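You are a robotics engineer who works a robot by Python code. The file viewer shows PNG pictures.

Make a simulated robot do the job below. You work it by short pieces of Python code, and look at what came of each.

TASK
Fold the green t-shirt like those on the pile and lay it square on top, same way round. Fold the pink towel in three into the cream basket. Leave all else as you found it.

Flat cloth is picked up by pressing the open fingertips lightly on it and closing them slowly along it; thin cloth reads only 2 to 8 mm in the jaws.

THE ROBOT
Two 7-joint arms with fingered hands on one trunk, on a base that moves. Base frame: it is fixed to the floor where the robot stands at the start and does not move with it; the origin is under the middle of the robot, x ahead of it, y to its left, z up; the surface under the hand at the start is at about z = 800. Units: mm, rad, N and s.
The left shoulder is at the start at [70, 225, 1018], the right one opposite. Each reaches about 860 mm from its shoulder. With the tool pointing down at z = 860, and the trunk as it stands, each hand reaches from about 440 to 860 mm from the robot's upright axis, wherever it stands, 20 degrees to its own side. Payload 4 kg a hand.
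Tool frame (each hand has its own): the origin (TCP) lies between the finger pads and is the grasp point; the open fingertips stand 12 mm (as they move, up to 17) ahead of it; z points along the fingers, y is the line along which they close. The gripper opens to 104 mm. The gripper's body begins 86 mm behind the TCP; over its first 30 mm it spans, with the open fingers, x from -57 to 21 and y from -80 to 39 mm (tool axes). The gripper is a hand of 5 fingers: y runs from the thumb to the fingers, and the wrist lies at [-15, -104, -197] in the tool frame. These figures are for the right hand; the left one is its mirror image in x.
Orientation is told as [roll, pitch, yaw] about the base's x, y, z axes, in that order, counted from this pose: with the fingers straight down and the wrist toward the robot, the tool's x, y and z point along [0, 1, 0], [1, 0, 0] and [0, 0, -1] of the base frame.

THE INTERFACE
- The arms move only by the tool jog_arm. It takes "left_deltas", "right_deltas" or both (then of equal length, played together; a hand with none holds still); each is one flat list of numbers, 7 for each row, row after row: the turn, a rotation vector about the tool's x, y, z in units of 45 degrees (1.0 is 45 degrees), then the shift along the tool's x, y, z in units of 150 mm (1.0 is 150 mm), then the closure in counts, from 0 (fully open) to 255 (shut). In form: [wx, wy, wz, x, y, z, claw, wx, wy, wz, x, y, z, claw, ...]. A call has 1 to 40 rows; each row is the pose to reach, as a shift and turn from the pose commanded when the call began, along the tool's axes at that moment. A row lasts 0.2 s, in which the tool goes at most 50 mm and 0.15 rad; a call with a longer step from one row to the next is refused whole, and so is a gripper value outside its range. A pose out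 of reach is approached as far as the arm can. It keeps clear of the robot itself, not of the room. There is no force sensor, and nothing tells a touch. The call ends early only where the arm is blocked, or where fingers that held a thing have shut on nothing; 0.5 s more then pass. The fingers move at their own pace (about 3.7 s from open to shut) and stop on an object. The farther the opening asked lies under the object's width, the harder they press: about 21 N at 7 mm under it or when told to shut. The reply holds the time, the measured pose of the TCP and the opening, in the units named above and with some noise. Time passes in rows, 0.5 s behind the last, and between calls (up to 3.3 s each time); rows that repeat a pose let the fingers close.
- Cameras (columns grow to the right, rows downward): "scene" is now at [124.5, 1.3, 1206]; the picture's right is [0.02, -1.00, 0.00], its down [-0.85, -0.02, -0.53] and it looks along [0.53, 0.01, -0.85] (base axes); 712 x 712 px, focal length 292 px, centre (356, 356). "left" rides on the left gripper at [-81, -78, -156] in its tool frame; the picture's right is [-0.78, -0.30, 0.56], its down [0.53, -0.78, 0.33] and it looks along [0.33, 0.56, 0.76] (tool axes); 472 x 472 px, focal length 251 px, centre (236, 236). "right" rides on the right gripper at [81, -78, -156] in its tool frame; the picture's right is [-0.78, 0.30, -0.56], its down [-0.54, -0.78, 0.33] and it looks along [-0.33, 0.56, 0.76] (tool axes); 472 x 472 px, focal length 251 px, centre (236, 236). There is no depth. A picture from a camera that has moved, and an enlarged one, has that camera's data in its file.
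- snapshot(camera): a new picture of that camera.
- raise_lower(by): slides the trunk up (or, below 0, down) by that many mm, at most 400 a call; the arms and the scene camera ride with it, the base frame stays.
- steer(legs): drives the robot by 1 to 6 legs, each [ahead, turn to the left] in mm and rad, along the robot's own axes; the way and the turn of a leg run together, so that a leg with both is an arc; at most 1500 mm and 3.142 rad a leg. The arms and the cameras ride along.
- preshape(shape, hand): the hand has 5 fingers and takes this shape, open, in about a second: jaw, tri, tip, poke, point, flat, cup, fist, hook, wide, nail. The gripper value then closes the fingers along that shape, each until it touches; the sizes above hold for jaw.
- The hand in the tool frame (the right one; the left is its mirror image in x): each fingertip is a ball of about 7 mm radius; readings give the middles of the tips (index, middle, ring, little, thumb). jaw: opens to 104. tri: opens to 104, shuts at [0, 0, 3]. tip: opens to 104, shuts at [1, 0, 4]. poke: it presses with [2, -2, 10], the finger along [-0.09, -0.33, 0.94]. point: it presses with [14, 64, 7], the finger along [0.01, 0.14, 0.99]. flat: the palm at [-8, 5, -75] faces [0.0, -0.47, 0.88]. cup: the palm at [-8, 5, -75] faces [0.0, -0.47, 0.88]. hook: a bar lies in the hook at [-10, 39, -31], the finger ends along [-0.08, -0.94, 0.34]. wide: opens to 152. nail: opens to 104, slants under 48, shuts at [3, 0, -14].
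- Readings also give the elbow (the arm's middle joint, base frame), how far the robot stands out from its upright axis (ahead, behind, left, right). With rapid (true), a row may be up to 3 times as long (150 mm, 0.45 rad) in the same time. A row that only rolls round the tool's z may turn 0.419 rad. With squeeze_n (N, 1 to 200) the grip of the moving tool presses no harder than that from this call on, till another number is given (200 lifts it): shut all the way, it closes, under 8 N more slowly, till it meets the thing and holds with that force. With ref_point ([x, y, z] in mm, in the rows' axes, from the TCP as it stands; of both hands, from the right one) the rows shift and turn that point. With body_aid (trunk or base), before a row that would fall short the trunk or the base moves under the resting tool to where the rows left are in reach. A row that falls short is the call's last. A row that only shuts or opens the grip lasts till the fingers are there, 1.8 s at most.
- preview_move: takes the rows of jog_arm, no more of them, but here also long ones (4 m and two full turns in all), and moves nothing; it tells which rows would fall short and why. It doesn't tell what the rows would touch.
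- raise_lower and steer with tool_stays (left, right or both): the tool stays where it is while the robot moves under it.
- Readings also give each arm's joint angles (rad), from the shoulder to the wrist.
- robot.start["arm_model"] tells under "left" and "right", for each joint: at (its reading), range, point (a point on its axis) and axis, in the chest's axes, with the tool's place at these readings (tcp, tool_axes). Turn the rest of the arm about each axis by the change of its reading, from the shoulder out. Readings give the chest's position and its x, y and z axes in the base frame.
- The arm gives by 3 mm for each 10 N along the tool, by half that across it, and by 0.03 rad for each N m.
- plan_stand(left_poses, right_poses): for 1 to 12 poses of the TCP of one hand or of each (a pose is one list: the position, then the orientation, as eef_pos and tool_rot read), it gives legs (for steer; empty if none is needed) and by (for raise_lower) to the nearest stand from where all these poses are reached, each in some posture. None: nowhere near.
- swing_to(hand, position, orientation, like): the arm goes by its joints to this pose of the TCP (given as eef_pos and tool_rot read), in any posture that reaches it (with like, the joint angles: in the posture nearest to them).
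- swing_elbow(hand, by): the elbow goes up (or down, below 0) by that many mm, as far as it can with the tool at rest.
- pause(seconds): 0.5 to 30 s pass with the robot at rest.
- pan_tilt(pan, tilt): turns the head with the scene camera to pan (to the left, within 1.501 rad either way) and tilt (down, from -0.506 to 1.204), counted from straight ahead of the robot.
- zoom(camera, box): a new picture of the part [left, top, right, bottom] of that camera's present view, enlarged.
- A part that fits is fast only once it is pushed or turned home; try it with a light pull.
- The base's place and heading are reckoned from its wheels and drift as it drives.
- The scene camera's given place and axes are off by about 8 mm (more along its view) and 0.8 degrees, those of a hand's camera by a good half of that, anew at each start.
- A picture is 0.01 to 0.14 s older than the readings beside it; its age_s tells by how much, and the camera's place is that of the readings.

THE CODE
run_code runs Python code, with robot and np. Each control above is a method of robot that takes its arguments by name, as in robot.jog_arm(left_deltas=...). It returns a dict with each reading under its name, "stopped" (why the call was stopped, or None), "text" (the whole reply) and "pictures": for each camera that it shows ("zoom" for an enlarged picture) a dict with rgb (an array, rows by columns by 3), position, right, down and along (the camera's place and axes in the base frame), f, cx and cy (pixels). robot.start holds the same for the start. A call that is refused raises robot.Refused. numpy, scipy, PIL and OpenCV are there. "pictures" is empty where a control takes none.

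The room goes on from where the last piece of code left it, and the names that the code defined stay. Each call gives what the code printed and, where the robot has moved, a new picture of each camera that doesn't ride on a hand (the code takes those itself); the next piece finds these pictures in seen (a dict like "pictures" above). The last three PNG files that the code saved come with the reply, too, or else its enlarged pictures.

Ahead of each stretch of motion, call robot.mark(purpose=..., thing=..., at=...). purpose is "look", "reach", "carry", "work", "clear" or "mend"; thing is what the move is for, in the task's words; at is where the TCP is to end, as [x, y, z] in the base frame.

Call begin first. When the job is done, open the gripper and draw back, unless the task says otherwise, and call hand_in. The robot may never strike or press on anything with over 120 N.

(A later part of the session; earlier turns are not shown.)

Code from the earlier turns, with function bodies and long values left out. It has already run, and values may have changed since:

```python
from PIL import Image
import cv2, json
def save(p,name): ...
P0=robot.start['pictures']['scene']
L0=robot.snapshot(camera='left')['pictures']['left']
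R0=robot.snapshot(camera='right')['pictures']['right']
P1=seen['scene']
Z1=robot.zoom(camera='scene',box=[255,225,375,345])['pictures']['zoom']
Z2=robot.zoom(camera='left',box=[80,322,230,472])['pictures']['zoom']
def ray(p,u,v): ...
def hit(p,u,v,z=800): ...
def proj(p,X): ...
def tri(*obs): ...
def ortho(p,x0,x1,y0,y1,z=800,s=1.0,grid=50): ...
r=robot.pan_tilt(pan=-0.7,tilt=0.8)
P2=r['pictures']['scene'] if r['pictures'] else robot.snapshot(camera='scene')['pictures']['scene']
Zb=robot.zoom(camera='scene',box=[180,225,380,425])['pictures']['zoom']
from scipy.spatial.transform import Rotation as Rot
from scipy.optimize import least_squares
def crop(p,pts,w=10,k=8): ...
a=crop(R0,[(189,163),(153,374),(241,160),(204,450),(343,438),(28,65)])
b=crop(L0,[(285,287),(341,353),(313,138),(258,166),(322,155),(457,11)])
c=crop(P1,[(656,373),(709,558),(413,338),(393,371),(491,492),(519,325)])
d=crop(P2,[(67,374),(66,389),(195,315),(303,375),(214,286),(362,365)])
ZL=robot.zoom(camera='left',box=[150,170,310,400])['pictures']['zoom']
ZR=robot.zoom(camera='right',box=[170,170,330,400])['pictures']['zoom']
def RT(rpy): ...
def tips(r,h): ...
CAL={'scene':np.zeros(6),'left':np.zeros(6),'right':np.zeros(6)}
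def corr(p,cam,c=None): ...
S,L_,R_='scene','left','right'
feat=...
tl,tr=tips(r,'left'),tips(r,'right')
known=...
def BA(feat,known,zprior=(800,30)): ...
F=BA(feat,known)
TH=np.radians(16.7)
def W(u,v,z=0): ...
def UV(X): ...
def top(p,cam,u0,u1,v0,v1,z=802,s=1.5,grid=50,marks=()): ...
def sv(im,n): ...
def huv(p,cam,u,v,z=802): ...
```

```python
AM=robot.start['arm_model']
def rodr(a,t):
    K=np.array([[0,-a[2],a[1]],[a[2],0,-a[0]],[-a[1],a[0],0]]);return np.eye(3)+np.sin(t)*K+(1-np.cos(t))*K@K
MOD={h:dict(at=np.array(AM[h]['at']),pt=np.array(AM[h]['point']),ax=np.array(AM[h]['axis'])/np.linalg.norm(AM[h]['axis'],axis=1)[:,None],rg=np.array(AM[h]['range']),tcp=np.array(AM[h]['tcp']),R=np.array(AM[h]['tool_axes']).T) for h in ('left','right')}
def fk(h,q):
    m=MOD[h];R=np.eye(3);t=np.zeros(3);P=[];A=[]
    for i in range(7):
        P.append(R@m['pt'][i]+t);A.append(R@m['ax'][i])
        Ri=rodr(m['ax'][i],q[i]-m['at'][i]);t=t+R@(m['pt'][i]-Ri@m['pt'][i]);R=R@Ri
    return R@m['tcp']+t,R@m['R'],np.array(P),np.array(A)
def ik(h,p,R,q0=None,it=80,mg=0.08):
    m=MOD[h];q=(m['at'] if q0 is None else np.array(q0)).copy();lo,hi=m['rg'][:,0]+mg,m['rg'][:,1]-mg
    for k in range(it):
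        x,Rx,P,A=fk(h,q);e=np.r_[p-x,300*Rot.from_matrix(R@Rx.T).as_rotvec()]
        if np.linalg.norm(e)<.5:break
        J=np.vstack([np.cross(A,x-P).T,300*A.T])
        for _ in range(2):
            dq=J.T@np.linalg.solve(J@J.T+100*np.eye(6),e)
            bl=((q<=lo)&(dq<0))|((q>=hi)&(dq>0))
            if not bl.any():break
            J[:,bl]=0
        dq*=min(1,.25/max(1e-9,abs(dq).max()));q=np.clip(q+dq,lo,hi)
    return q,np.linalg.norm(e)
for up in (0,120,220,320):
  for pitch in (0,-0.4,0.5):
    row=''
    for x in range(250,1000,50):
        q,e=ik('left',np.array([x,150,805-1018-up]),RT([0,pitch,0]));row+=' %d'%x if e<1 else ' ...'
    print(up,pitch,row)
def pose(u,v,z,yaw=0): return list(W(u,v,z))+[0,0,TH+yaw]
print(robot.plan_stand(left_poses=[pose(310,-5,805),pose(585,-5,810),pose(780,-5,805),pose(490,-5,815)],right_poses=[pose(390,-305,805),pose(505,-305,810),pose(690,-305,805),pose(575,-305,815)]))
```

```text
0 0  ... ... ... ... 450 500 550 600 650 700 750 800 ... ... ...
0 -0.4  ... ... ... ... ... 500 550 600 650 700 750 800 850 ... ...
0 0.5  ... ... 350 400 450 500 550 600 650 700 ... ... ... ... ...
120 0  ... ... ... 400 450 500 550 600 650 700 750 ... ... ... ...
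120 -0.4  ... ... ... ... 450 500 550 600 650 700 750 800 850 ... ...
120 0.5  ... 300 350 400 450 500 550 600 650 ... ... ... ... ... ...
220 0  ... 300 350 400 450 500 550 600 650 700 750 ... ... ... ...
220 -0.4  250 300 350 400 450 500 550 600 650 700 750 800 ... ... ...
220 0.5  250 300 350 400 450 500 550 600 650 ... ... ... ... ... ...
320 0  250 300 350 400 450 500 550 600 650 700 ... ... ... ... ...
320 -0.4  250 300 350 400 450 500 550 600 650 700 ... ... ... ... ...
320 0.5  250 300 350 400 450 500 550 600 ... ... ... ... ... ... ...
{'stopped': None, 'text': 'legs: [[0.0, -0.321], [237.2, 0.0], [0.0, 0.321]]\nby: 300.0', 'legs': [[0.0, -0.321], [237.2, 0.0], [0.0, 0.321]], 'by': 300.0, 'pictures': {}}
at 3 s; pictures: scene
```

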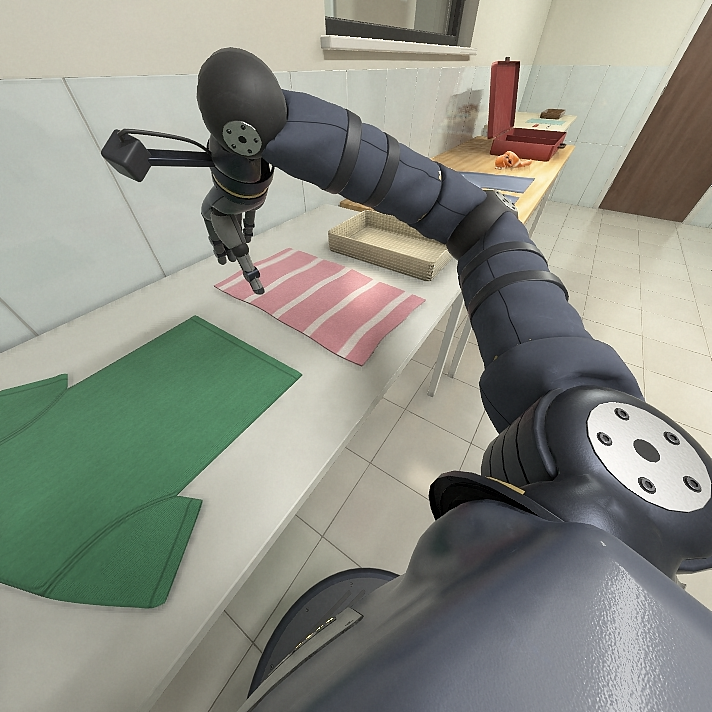

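```python
from scipy.spatial.transform import Slerp
from scipy.interpolate import PchipInterpolator
HS=('left','right');CMD={};ST={'r':r}
def sync(r,hands=HS):
    ST['r']=r
    for h in hands: CMD[h]=[np.array(r[h+'_eef_pos'],float),RT(r[h+'_tool_rot']),CMD[h][2] if h in CMD else 104.]
sync(r)
B0=np.array([[0,1,0],[1,0,0],[0,0,-1.]])
def ORI(yaw=0,pitch=0,roll=0):
    # degrees, in table axes: yaw about z, then pitch about the hand's lateral axis (+: fingers point back to the wrist side), roll about its closing axis
    return Rot.from_euler('ZYX',[TH+np.radians(yaw),np.radians(pitch),np.radians(roll)]).as_matrix()@B0
def K(u,v,z,yaw=0,pitch=0,g=None,roll=0): return [W(u,v,z),ORI(yaw,pitch,roll),g]
def cnt(g): return float(np.clip(255*(1-g/104.),0,255))
def rows(h,seq):
    p0,R0_,g0=CMD[h];out=[]
    for p,R,g in seq:
        if g is None: g=g0
        g0=g
        out+=list(Rot.from_matrix(R0_.T@R).as_rotvec()/(np.pi/4))+list(R0_.T@(p-p0)/150)+[cnt(g)]
    return [float(x) for x in out]
def prev(dz=0,**kw):
    a={h+'_deltas':rows(h,[[p-[0,0,dz],R,g] for p,R,g in s]) for h,s in kw.items()}
    try: return robot.preview_move(**a)['text']
    except robot.Refused as e: return 'REFUSED '+str(e)
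for up in (150,200,250):
    print('UP',up)
    print(prev(up,left=[K(330,-5,880),K(320,-5,810),K(447,-5,920,0,10),K(560,-5,820,0,25),K(620,-5,860),K(765,-5,810),K(635,-5,920,0,-10),K(520,-5,820,0,-20)],
             right=[K(410,-290,880),K(400,-290,810),K(447,-290,850,0,10),K(480,-290,820,0,25),K(540,-290,860),K(685,-290,810),K(635,-290,850,0,-10),K(600,-290,820,0,-20)]))
```

```text
UP 150
left hand would fall short: row 1, 2, 3 (row 1: joint 4 at its end (1 is at the shoulder); short by 177.0 mm and 0.14 rad; another posture of the arm reaches the last pose; with body_aid the robot looks for a place from which the rows are in reach)
left fingertips at the last pose, as now bent (base frame): [[555.0, 155.0, 687.0], [551.0, 172.0, 687.0], [546.0, 188.0, 691.0], [532.0, 200.0, 708.0], [447.0, 129.0, 648.0]]
right fingertips at the last pose, as now bent (base frame): [[709.0, -83.0, 687.0], [716.0, -99.0, 687.0], [719.0, -116.0, 690.0], [715.0, -133.0, 708.0], [606.0, -121.0, 648.0]]
UP 200
left hand would fall short: row 1, 2 (row 1: joint 4 at its end (1 is at the shoulder); short by 203.0 mm and 0.14 rad; another posture of the arm reaches the last pose; with body_aid the robot looks for a place from which the rows are in reach)
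right hand would fall short: row 8 (row 8: joint 5 at its end (1 is at the shoulder); short by 10.0 mm and 0.035 rad; another posture of the arm reaches the last pose; with body_aid the robot looks for a place from which the rows are in reach)
left fingertips at the last pose, as now bent (base frame): [[555.0, 155.0, 637.0], [551.0, 172.0, 637.0], [546.0, 188.0, 641.0], [532.0, 200.0, 658.0], [447.0, 129.0, 598.0]]
right fingertips at the last pose, as now bent (base frame): [[709.0, -83.0, 637.0], [716.0, -99.0, 637.0], [719.0, -116.0, 640.0], [715.0, -133.0, 658.0], [606.0, -121.0, 598.0]]
UP 250
left hand would fall short: row 1 (row 1: joint 4 at its end (1 is at the shoulder); short by 228.0 mm and 0.14 rad; another posture of the arm reaches the last pose; with body_aid the robot looks for a place from which the rows are in reach)
right hand would fall short: row 8 (row 8: joint 5 at its end (1 is at the shoulder); short by 22.0 mm and 0.087 rad; another posture of the arm reaches the last pose; with body_aid the robot looks for a place from which the rows are in reach)
left fingertips at the last pose, as now bent (base frame): [[555.0, 155.0, 587.0], [551.0, 172.0, 587.0], [546.0, 188.0, 591.0], [532.0, 200.0, 608.0], [447.0, 129.0, 548.0]]
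right fingertips at the last pose, as now bent (base frame): [[709.0, -83.0, 587.0], [716.0, -99.0, 587.0], [719.0, -116.0, 590.0], [715.0, -133.0, 608.0], [606.0, -121.0, 548.0]]
at 3 s; pictures: scene
```

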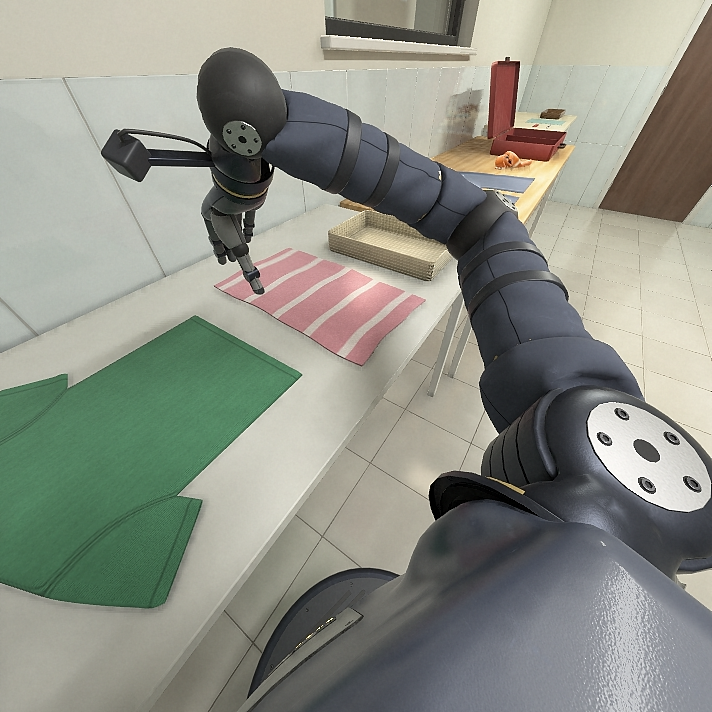

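```python
def emu(stand,seq):
    # stand: (u,v,heading rel. table deg, trunk z of chest)
    r=ST['r'];x,y,hd=r['robot x, y, heading'];cz=r['chest position'][2]
    Rz=Rot.from_euler('z',hd-(TH+np.radians(stand[2]))).as_matrix();o=W(stand[0],stand[1],stand[3])
    return [[Rz@(p-o)+[x,y,cz],Rz@R,g] for p,R,g in seq]
def prevs(stand,**kw):
    t=prev(0,**{h:emu(stand,s) for h,s in kw.items()})
    return ' | '.join(l.replace('; with body_aid the robot looks for a place from which the rows are in reach','').replace(' (1 is at the shoulder)','') for l in t.split('\n') if 'fingertips' not in l)
Ls=[K(450,60,920),K(330,-5,850),K(320,-5,810),K(447,-5,920,0,10),K(560,-5,820,0,25),K(620,-5,860),K(765,-5,810),K(635,-5,920,0,-10),K(520,-5,820,0,-20)]
Rs=[K(480,-290,920),K(410,-290,850),K(400,-290,810),K(447,-290,850,0,10),K(480,-290,820,0,25),K(540,-290,860),K(685,-290,810),K(635,-290,850,0,-10),K(600,-290,820,0,-20)]
for hd in (-16.7,-8,0):
  for up in (150,200,250,300):
    print(hd,up,prevs((0,0,hd,1018+up),left=Ls,right=Rs))
```

```text
-16.7 150 left hand would fall short: row 2 (row 2: joint 4 at its end; short by 77.0 mm and 0.0 rad; another posture of the arm reaches the last pose)
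-16.7 200 right hand would fall short: row 9 (row 9: joint 5 at its end; short by 10.0 mm and 0.035 rad; another posture of the arm reaches the last pose)
-16.7 250 right hand would fall short: row 9 (row 9: joint 5 at its end; short by 22.0 mm and 0.087 rad; another posture of the arm reaches the last pose)
-16.7 300 right hand would fall short: row 3, 7, 9 (row 3: joint 5 at its end; short by 17.0 mm and 0.0 rad; another posture of the arm reaches the last pose)
-8 150 every row is in reach
-8 200 right hand would fall short: row 9 (row 9: joint 5 at its end; short by 17.0 mm and 0.07 rad; another posture of the arm reaches the last pose)
-8 250 left hand would fall short: row 7 (row 7: the arm is stretched; short by 12.0 mm and 0.0 rad; another posture of the arm reaches the last pose) | right hand would fall short: row 9 (row 9: joint 5 at its end; short by 24.0 mm and 0.105 rad; another posture of the arm reaches the last pose)
-8 300 left hand would fall short: row 7 (row 7: the arm is stretched; short by 34.0 mm and 0.0 rad; another posture of the arm reaches the last pose) | right hand would fall short: row 2, 3, 9 (row 2: joint 5 at its end; short by 8.0 mm and 0.0 rad; another posture of the arm reaches the last pose)
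0 150 left hand would fall short: row 7 (row 7: the arm is stretched; short by 9.0 mm and 0.0 rad; another posture of the arm reaches the last pose) | right hand would fall short: row 9 (row 9: joint 5 at its end; short by 10.0 mm and 0.035 rad; another posture of the arm reaches the last pose)
0 200 left hand would fall short: row 7 (row 7: the arm is stretched; short by 24.0 mm and 0.0 rad; another posture of the arm reaches the last pose) | right hand would fall short: row 9 (row 9: joint 5 at its end; short by 12.0 mm and 0.052 rad; another posture of the arm reaches the last pose)
0 250 left hand would fall short: row 7 (row 7: the arm is stretched; short by 43.0 mm and 0.0 rad; another posture of the arm reaches the last pose) | right hand would fall short: row 3, 9 (row 3: joint 5 at its end; short by 6.0 mm and 0.0 rad; another posture of the arm reaches the last pose)
0 300 left hand would fall short: row 7, 8 (row 7: joint 4 at its end; short by 66.0 mm and 0.0 rad; another posture of the arm reaches the last pose) | right hand would fall short: row 2, 3, 4, 9 (row 2: joint 5 at its end; short by 9.0 mm and 0.0 rad; another posture of the arm reaches the last pose)
at 3 s; pictures: scene
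```

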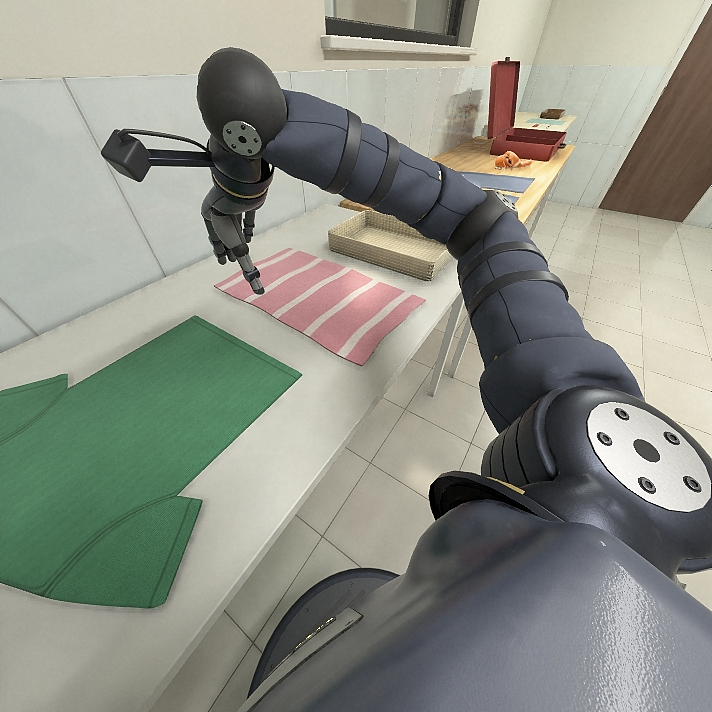

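```python
def path(h,keys,ns):
    # smooth path through keys, ns rows to each key
    ks=[CMD[h]]+[list(k) for k in keys]
    for i in range(1,len(ks)):
        if ks[i][2] is None: ks[i][2]=ks[i-1][2]
    t=np.r_[0,np.cumsum(ns)];tt=np.arange(1,t[-1]+1)
    P=np.array([k[0] for k in ks])
    pp=PchipInterpolator(t,P)(tt) if len(ks)>2 else np.array([np.interp(tt,t,P[:,i]) for i in range(3)]).T
    RR=Slerp(t,Rot.from_matrix([k[1] for k in ks]))(tt).as_matrix()
    gg=np.interp(tt,t,[k[2] for k in ks])
    return [[a,b,c] for a,b,c in zip(pp,RR,gg)]
def status(r,hands=HS):
    for h in hands:
        p=np.array(r[h+'_eef_pos']);T=tips(r,h)
        print(h,'uvz',UV(p),'err',UV(p-CMD[h][0]),'rot err deg',np.degrees(Rot.from_matrix(RT(r[h+'_tool_rot'])@CMD[h][1].T).as_rotvec()),'gap',r[h+'_finger_gap'])
        print('   tips',' '.join(str(UV(t)) for t in T[[0,1,2,4]]),'q',np.round(r[h+'_joint angles'],2).tolist())
def run(opts={},quiet=False,**seqs):
    a={h+'_deltas':rows(h,s) for h,s in seqs.items()}
    t=robot.preview_move(**a)['text']
    if 'fall short' in t and not opts.get('body_aid'): raise RuntimeError(t)
    r=robot.jog_arm(**a,**opts)
    for h,s in seqs.items():
        g=[k[2] for k in s if k[2] is not None]
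        CMD[h]=[np.array(s[-1][0]),s[-1][1],g[-1] if g else CMD[h][2]]
    ST['r']=r
    if not quiet: status(r,seqs.keys())
    if r['stopped']: print('STOPPED',r['stopped']);sync(r,seqs.keys())
    return r
def snap(c): return robot.snapshot(camera=c)['pictures'][c]
robot.mark(purpose='reach',thing='green t-shirt, near sleeve and hem',at=[float(x) for x in W(320,-5,845)])
robot.pan_tilt(pan=0.1,tilt=1.05)
r=robot.raise_lower(by=180,tool_stays='both');print(r['stopped'],r['chest position']);status(r);sync(r)
P3=snap('scene')
sl=path('left',[K(450,50,915,-5,0,60),K(320,-5,845,0,0,40)],[6,6]);sr=path('right',[K(425,-305,915,-5,0,60),K(403,-290,845,0,0,40)],[6,6])
r=run(left=sl,right=sr)
print(r['left_fingertips'],r['right_fingertips'])
L1=snap('left');R1=snap('right');save(L1,'a.png');save(R1,'b.png');save(P3,'c.png')
```

```text
None [0.4, -0.0, 1197.6]
left uvz [541.1 108.3 987.6] err [ 0.   0.4 -0.8] rot err deg [0.1 0.  0.1] gap 103.7
   tips [594.8  86.2 984.7] [600.9 101.5 983.5] [605.7 117.8 987.6] [485.  125.  985.2] q [1.24, 1.2, -1.24, 2.24, 0.93, -1.32, 1.06]
right uvz [ 459.  -320.   994.6] err [-0.  -0.1 -0.9] rot err deg [0.1 0.  0. ] gap 103.7
   tips [ 516.7 -330.7  991.3] [ 513.  -347.2  990.5] [ 507.3 -363.7  994.6] [ 402.5 -303.4  992.3] q [1.36, 0.88, -1.34, 2.08, -2.25, 1.44, -1.96]
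left uvz [319.6  -5.3 845.8] err [-0.4 -0.3  0.8] rot err deg [ 0.   0.  -0.1] gap 38.2
   tips [346.4 -11.  841.8] [346.7   5.2 841.9] [347.3  21.7 846. ] [292.5  -5.1 842.7] q [1.13, 0.44, -1.93, 2.45, 0.42, -2.01, 2.28]
right uvz [ 402.8 -289.5  845.9] err [-0.2  0.5  0.9] rot err deg [-0.2  0.2  0.2] gap 39.1
   tips [ 429.9 -283.1  841.3] [ 429.8 -300.8  841.5] [ 430.3 -316.4  845.6] [ 375.1 -289.4  843.1] q [1.05, 0.96, -1.52, 2.14, -2.59, 1.07, -2.04]
[[-5.7, 26.8, 4.0], [10.5, 27.1, 3.9], [27.0, 27.7, -0.2], [41.8, 30.1, -11.8], [0.1, -27.1, 3.1]] [[6.3, 27.1, 4.5], [-11.4, 27.0, 4.3], [-27.0, 27.4, 0.3], [-43.4, 30.3, -12.4], [0.2, -27.7, 2.9]]
at 11 s; pictures: scene, a.png, b.png, c.png
```

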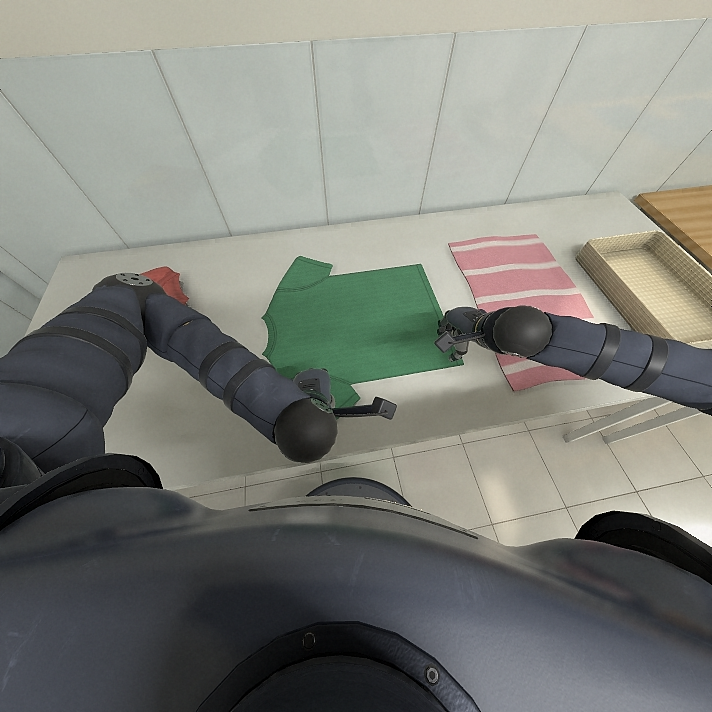

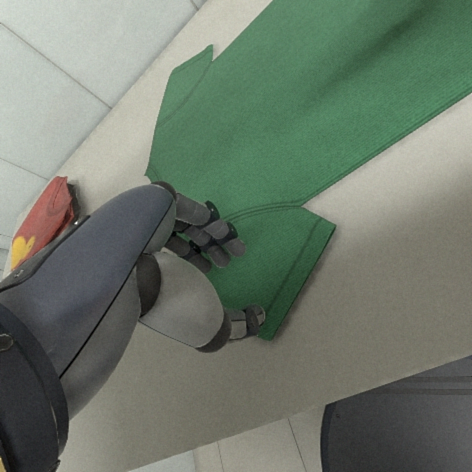

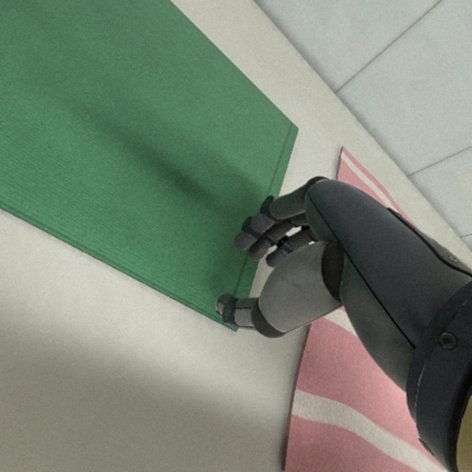

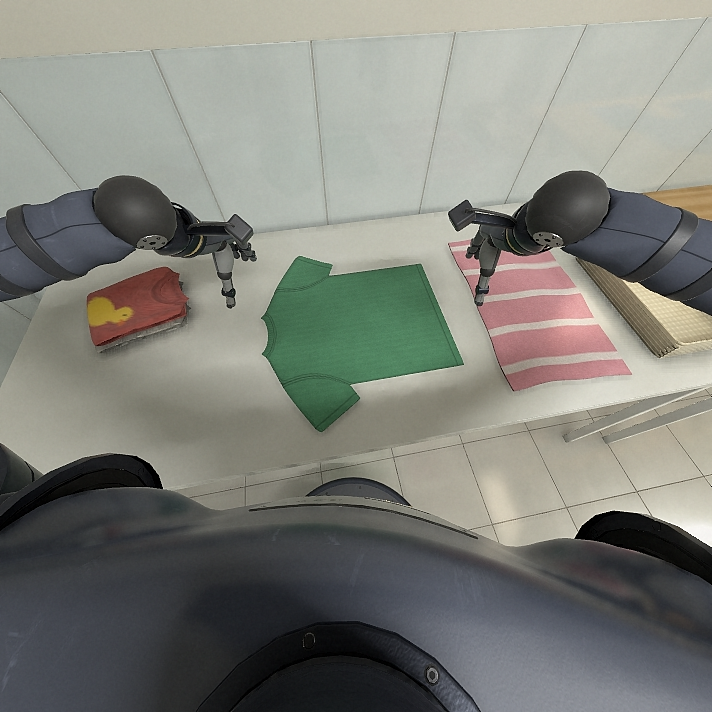

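```python
P4=seen['scene']
def show_feat(views):
    out=[]
    for p,cam,names in views:
        pts=[proj(corr(p,cam),F[n]) for n in names];out.append(crop(p,pts))
    w=max(o.shape[1] for o in out)
    sv(np.vstack([np.pad(o,((0,0),(0,w-o.shape[1]),(0,0))) for o in out]),'a.png')
    for p,cam,names in views: print([(n,proj(corr(p,cam),F[n])) for n in names])
show_feat([(L1,L_,['nsl','fsl','fpit','nf']),(R1,R_,['nhem','fhem','tfl']),(P3,S,['nhem','fhem','nf','nn','nsl','fsl']),(P4,S,['tfl','tnl','tfr'])])
sv(top(L1,L_,240,480,-150,100,s=3),'b.png');sv(top(R1,R_,300,540,-440,-190,s=3),'c.png')
```

```text
[('nsl', array([336.6, 226.6])), ('fsl', array([213.9,  45.1])), ('fpit', array([212.4,  61.9])), ('nf', array([144.3, 176.1]))]
[('nhem', array([236.2, 332.2])), ('fhem', array([298.1, 128.1])), ('tfl', array([342.3, 146.9]))]
[('nhem', array([464.3, 364.4])), ('fhem', array([421.2, 263.1])), ('nf', array([260.8, 318.1])), ('nn', array([261.5, 354.3])), ('nsl', array([360.6, 398. ])), ('fsl', array([332.7, 264.7]))]
[('tfl', array([448.8, 242.7])), ('tnl', array([514.5, 390.6])), ('tfr', array([537.1, 234. ]))]
at 11 s; pictures: a.png, b.png, c.png
```

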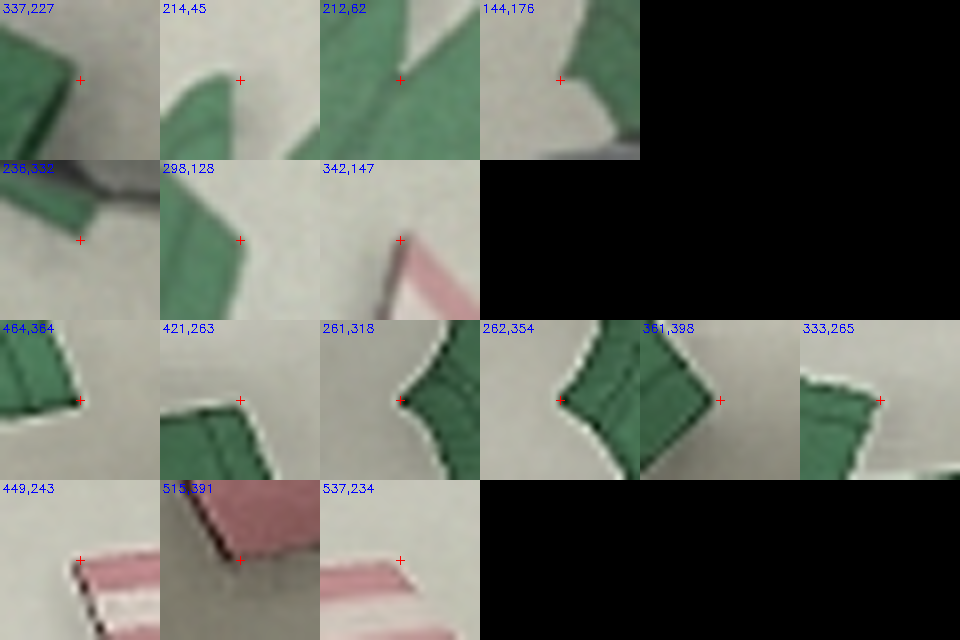

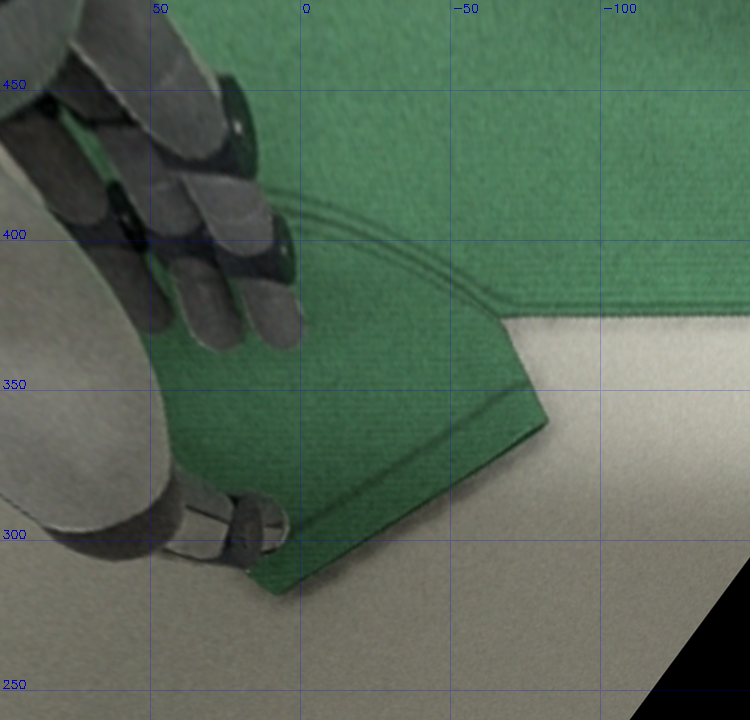

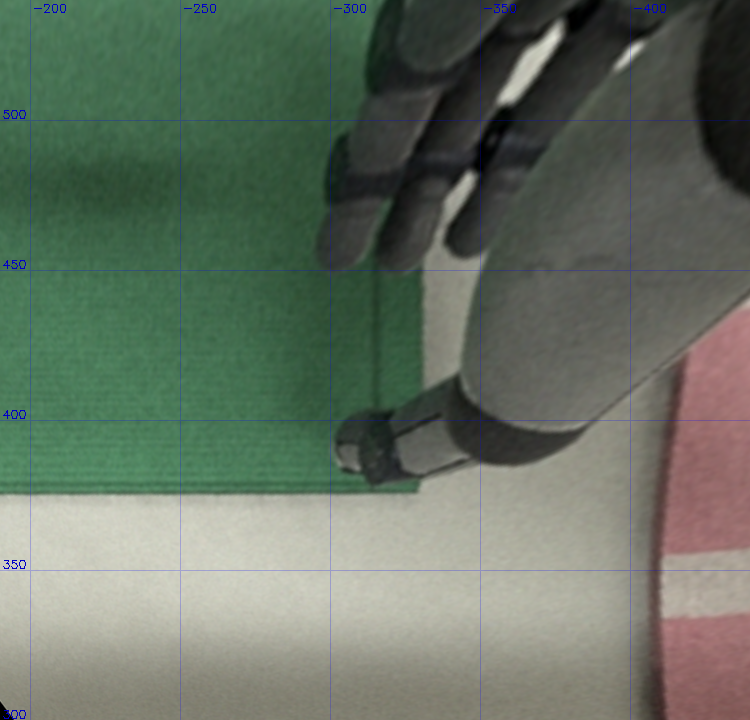

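```python
robot.mark(purpose='reach',thing='green t-shirt, near sleeve and hem',at=[float(x) for x in W(323,-5,809)])
r=run(left=path('left',[K(323,-5,817),K(323,-5,809)],[3,3]),right=path('right',[K(408,-290,817),K(408,-290,809)],[3,3]))
print(r['left_fingertips'],r['right_fingertips'])
def hz(name_l='a.png',name_r='b.png'):
    if name_l: save(robot.zoom(camera='left',box=[140,160,380,400])['pictures']['zoom'],name_l)
    if name_r: save(robot.zoom(camera='right',box=[92,160,332,400])['pictures']['zoom'],name_r)
hz()
```

```text
left uvz [322.5  -5.6 813.5] err [-0.5 -0.6  4.5] rot err deg [-0.1 -0.  -0.1] gap 38.9
   tips [349.3 -11.4 809.5] [349.6   4.8 809.6] [350.2  21.4 813.6] [295.4  -5.5 810.4] q [1.09, 0.45, -1.99, 2.37, 0.33, -1.93, 2.27]
right uvz [ 408.  -290.5  813.3] err [ 0.  -0.5  4.3] rot err deg [-0.2 -0.3  0.2] gap 40.5
   tips [ 435.1 -284.1  808.9] [ 435.1 -301.3  810.6] [ 435.5 -317.4  813.2] [ 380.2 -291.   809.6] q [0.99, 0.93, -1.54, 2.07, -2.67, 1.01, -2.02]
[[-5.7, 26.8, 4.0], [10.5, 27.1, 3.9], [27.0, 27.7, -0.2], [41.8, 30.1, -11.8], [0.1, -27.1, 3.1]] [[6.3, 27.1, 4.5], [-10.9, 27.0, 2.9], [-27.0, 27.4, 0.3], [-43.4, 30.3, -12.4], [-0.4, -27.8, 3.6]]
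at 13 s; pictures: scene, a.png, b.png
```

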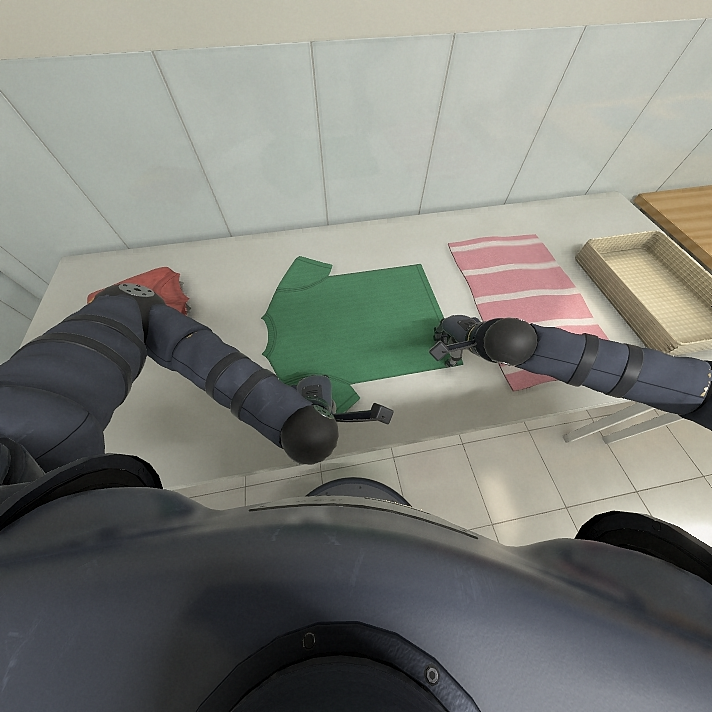

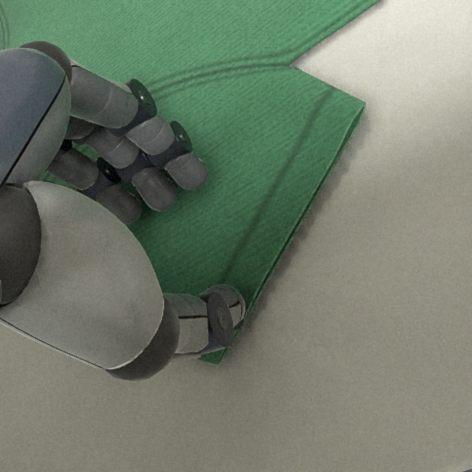

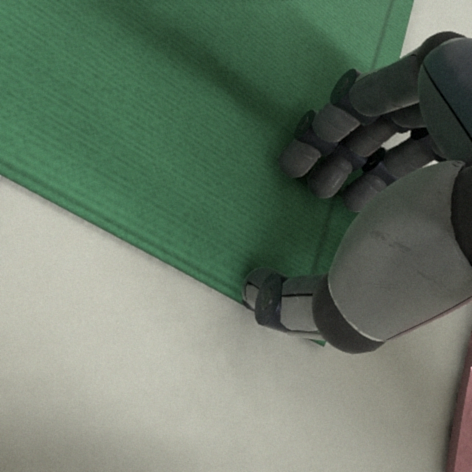

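```python
def pinch(h,side,g0=None,dz=0,n=6,gend=14):
    # side=+1: fingers stay put, -1: thumb stays put, 0: both move
    p,R,g=CMD[h];g0=g if g0 is None else g0;y=R[:,1].copy();y[2]=0;y/=np.linalg.norm(y);out=[]
    for gg in np.linspace(g0,gend,n+1)[1:]:
        out.append([p+side*y*(g0-gg)/2+[0,0,dz],R,gg])
    out.append([p+side*y*(g0-8)/2+[0,0,dz],R,0]);out+= [[p+side*y*(g0-4)/2+[0,0,dz],R,0]]*2
    return out
robot.mark(purpose='reach',thing='green t-shirt, near sleeve and hem',at=[float(x) for x in W(341,-5,810)])
r=run(left=pinch('left',1,dz=1),right=pinch('right',1,dz=1))
print(r['left_fingertips'],r['right_fingertips'])
hz()
```

```text
left uvz [339.8  -5.6 813. ] err [-1.2 -0.6  3. ] rot err deg [-0.1 -0.1 -0.1] gap 10.8
   tips [354.  -11.7 810. ] [349.2   4.6 811.3] [349.6  22.1 812.8] [339.6  -8.8 815.2] q [1.12, 0.48, -1.99, 2.35, 0.35, -1.87, 2.25]
right uvz [ 426.  -289.4  813.6] err [-0.   0.6  3.6] rot err deg [-0.1 -0.1  0.3] gap 6.4
   tips [ 437.4 -284.5  809.2] [ 434.6 -300.4  811.6] [ 432.3 -316.   813.1] [ 425.1 -288.1  814.2] q [1.02, 0.89, -1.53, 2.01, -2.64, 1.0, -2.05]
[[-6.1, 14.2, 3.0], [10.2, 9.4, 1.7], [27.7, 9.7, 0.2], [42.8, 11.1, -11.7], [-3.2, -0.2, -2.2]] [[4.9, 11.4, 4.4], [-11.0, 8.5, 2.0], [-26.6, 6.2, 0.6], [-42.6, 7.7, -11.6], [1.3, -0.9, -0.6]]
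at 15 s; pictures: scene, a.png, b.png
```

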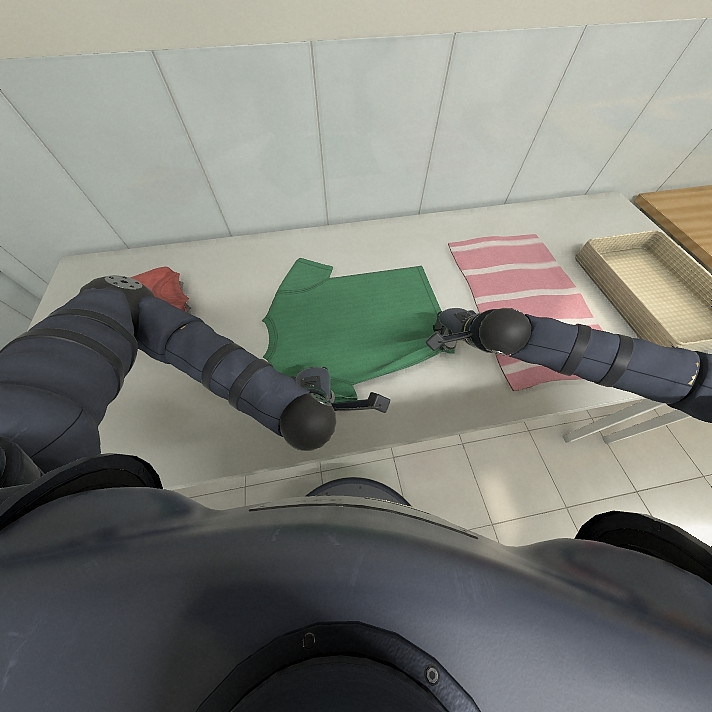

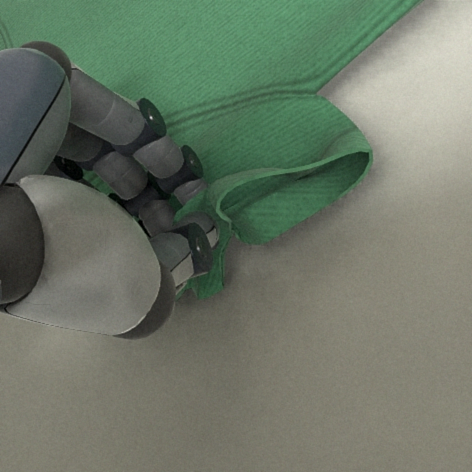

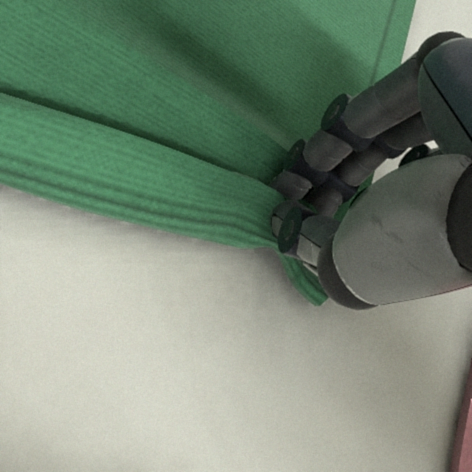

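```python
def zs(box):
    return robot.zoom(camera='scene',box=box)['pictures']['zoom']
def zs_uv(u0,u1,v0,v1,z=802):
    p=corr(snap('scene'),S);c=proj(p,np.array([W(u,v,z) for u in (u0,u1) for v in (v0,v1)]))
    lo=np.maximum(c.min(0),0);hi=np.minimum(c.max(0),712)
    return zs([int(lo[0]),int(lo[1]),int(hi[0]),int(hi[1])])
def view(u0=250,u1=850,v0=-400,v1=180,z=803,s=1.6,name='a.png',marks=()):
    p=zs_uv(u0,u1,v0,v1,z);sv(top(p,S,u0,u1,v0,v1,z=z,s=s,marks=marks),name);return p
p=view()
```

```text
at 15 s; pictures: a.png
```

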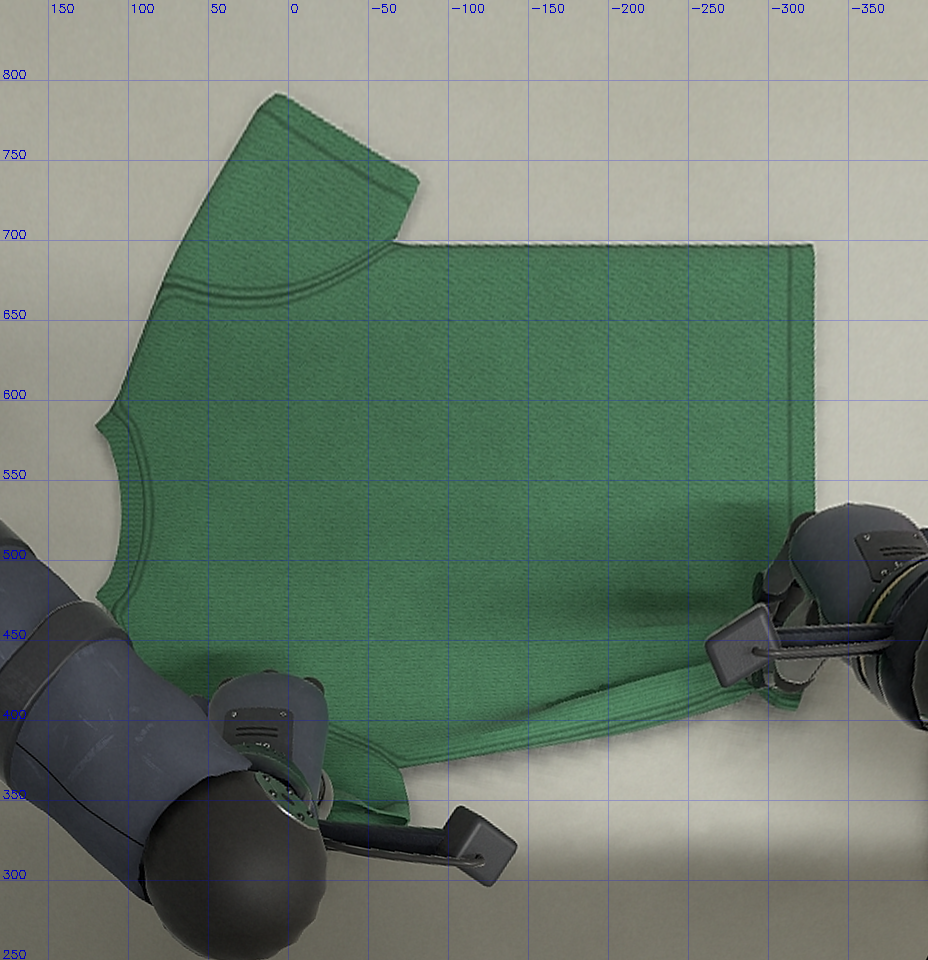

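```python
robot.mark(purpose='work',thing='green t-shirt, fold near side in',at=[float(x) for x in W(535,-5,828)])
sl=path('left',[K(352,-5,845,0,5),K(390,-5,882,0,12),K(441,-5,895,0,20),K(495,-5,875,0,30)],[3,3,3,3])
sr=path('right',[K(427,-290,822,0,5),K(431,-290,834,0,12),K(442,-290,842,0,20),K(455,-290,840,0,30)],[3,3,3,3])
r=run(left=sl,right=sr)
p=view();save(snap('left'),'b.png');save(snap('right'),'c.png')
```

```text
left uvz [495.3  -5.4 875.6] err [ 0.3 -0.4  0.6] rot err deg [-0.2 -0.2 -0.2] gap 5.8
   tips [505.6 -11.3 864.4] [499.5   5.5 871. ] [499.6  21.3 873.2] [496.1  -8.5 875.4] q [1.35, 0.7, -1.59, 1.82, 1.24, -1.43, 1.43]
right uvz [ 455.6 -289.6  840.8] err [0.6 0.4 0.8] rot err deg [-0.1  0.2  0. ] gap 1.8
   tips [ 463.  -282.7  830.8] [ 460.5 -300.2  832.9] [ 457.3 -316.1  840.3] [ 454.7 -287.6  840.9] q [1.26, 0.61, -1.53, 1.55, -1.9, 1.34, -2.46]
at 19 s; pictures: scene, a.png, b.png, c.png
```

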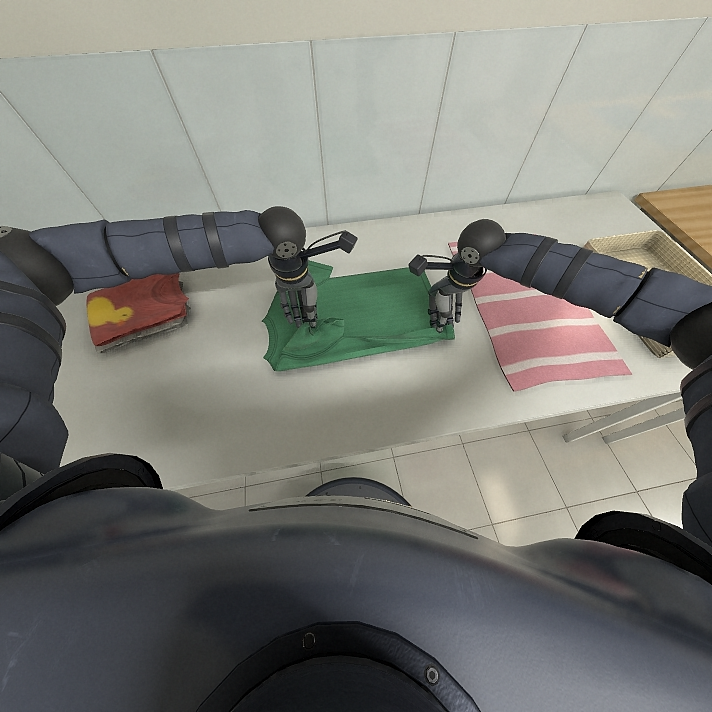

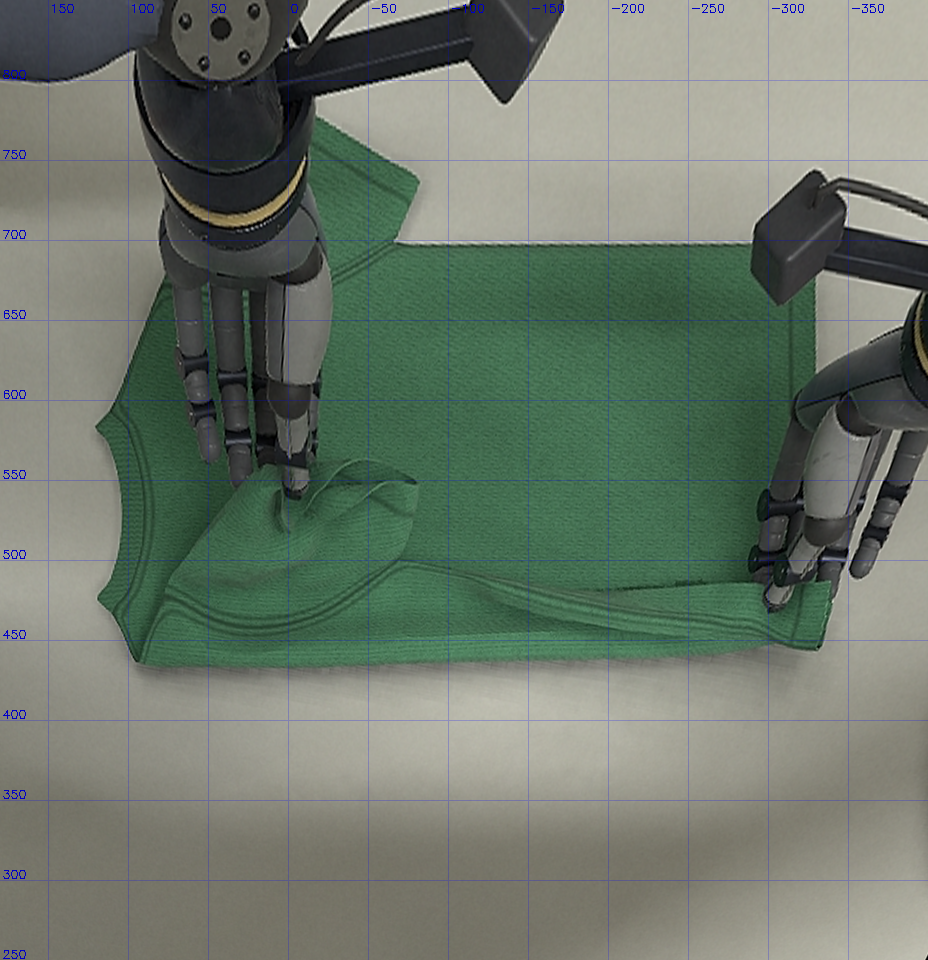

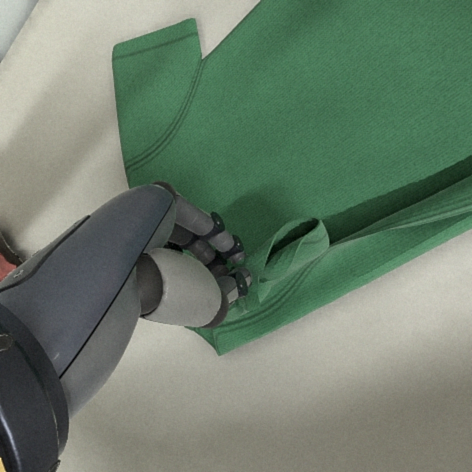

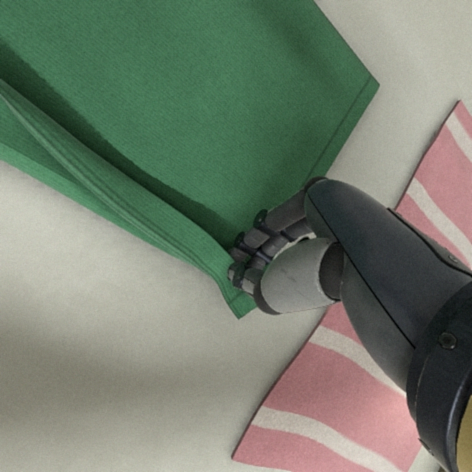

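```python
sl=path('left',[K(525,-5,852,0,36),K(543,-5,828,0,42)],[3,3])
sr=path('right',[K(464,-290,834,0,36),K(470,-290,826,0,42)],[3,3])
r=run(left=sl,right=sr)
p=view(350,750,s=1.7,z=806);hz('b.png','c.png')
```

```text
left uvz [542.8  -5.4 828.8] err [-0.2 -0.4  0.8] rot err deg [-0.1 -0.  -0.3] gap 5.8
   tips [550.5 -11.4 815.7] [546.    5.5 823.4] [546.5  21.3 825.7] [543.6  -8.5 828.4] q [1.26, 0.57, -1.55, 1.36, 1.43, -1.41, 1.08]
right uvz [ 469.9 -289.5  827.1] err [-0.1  0.5  1.1] rot err deg [ 0.1  0.3 -0.1] gap 1.8
   tips [ 475.1 -282.5  815.8] [ 473.  -300.   818.3] [ 471.4 -316.   826.2] [ 469.2 -287.5  827.4] q [1.26, 0.43, -1.54, 1.21, -1.75, 1.46, -2.64]
at 21 s; pictures: scene, a.png, b.png, c.png
```

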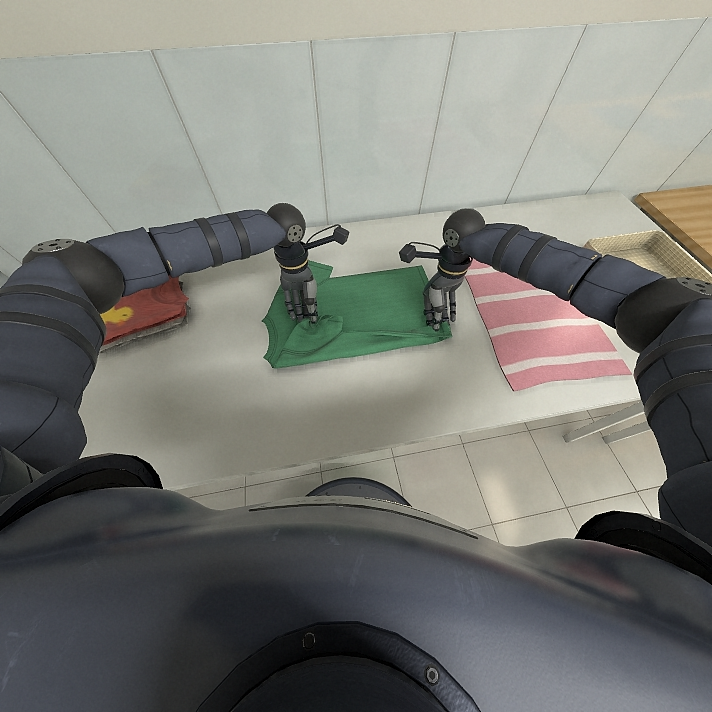

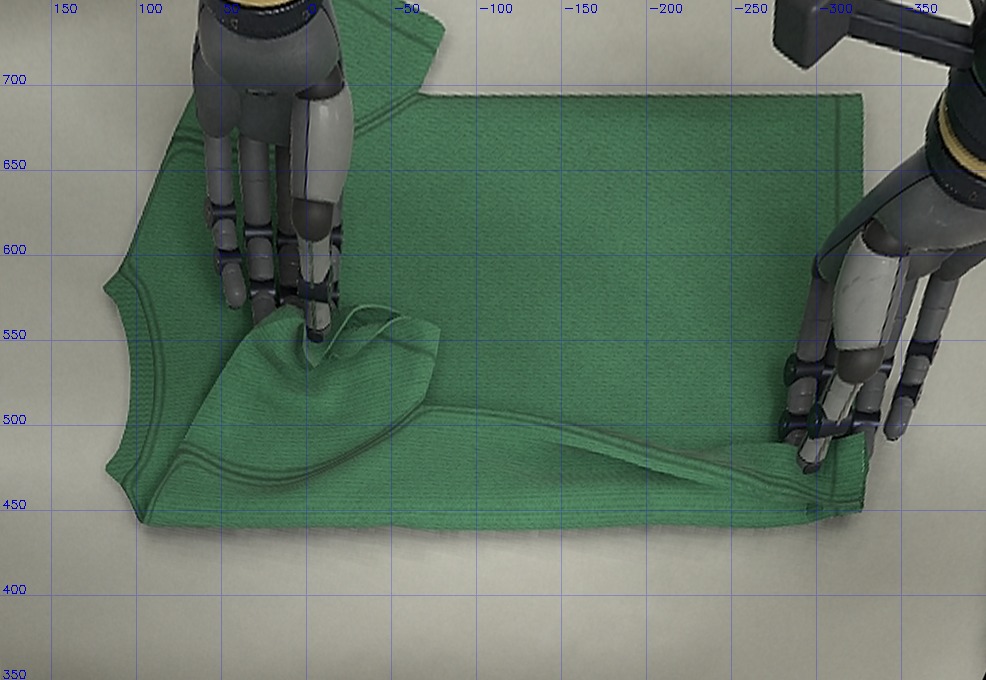

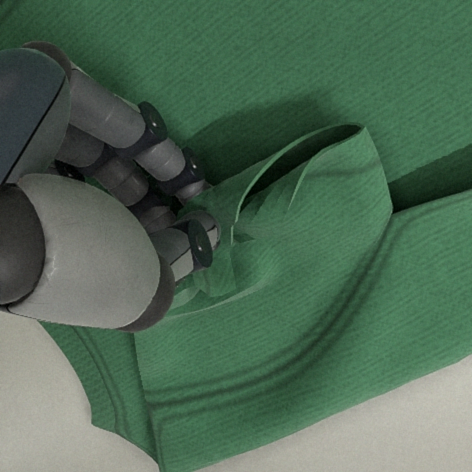

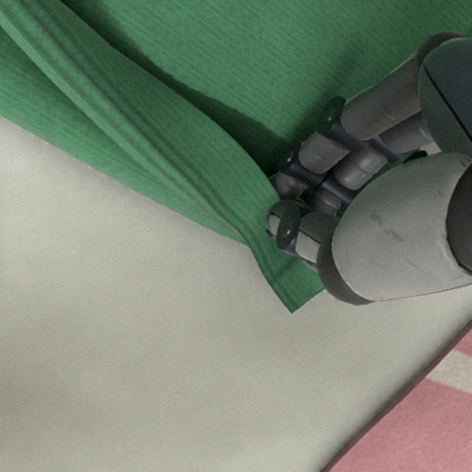

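```python
def release(h,g,side=1,n=4,g0=4,shift=(0,0,0)):
    p,R,_=CMD[h];y=R[:,1];out=[]
    for i in range(1,n+1):
        out.append([p-side*y*(g-g0)/2*i/n+W(*shift)*i/n,R,g])
    return out
robot.mark(purpose='clear',thing='green t-shirt, near side',at=[float(x) for x in W(545,-5,835)])
r=run(left=release('left',24,shift=(8,0,0)),right=release('right',24,shift=(8,0,0)))
p=view(350,750,s=1.7,z=806);hz('b.png','c.png')
```

```text
left uvz [542.9  -5.8 835.4] err [-0.6 -0.8  0.7] rot err deg [-0.1 -0.2 -0.3] gap 23.0
   tips [554.7 -12.3 820.2] [555.    4.9 820.1] [558.1  22.3 822.4] [526.1  -5.5 846.1] q [1.27, 0.58, -1.55, 1.37, 1.43, -1.42, 1.09]
right uvz [ 470.9 -290.2  833.1] err [ 0.3 -0.2  0.4] rot err deg [ 0.1  0.1 -0. ] gap 25.8
   tips [ 482.3 -283.7  816.4] [ 482.5 -301.6  817.3] [ 484.7 -317.5  820.6] [ 453.4 -290.9  845.1] q [1.27, 0.44, -1.54, 1.22, -1.75, 1.47, -2.64]
at 22 s; pictures: scene, a.png, b.png, c.png
```

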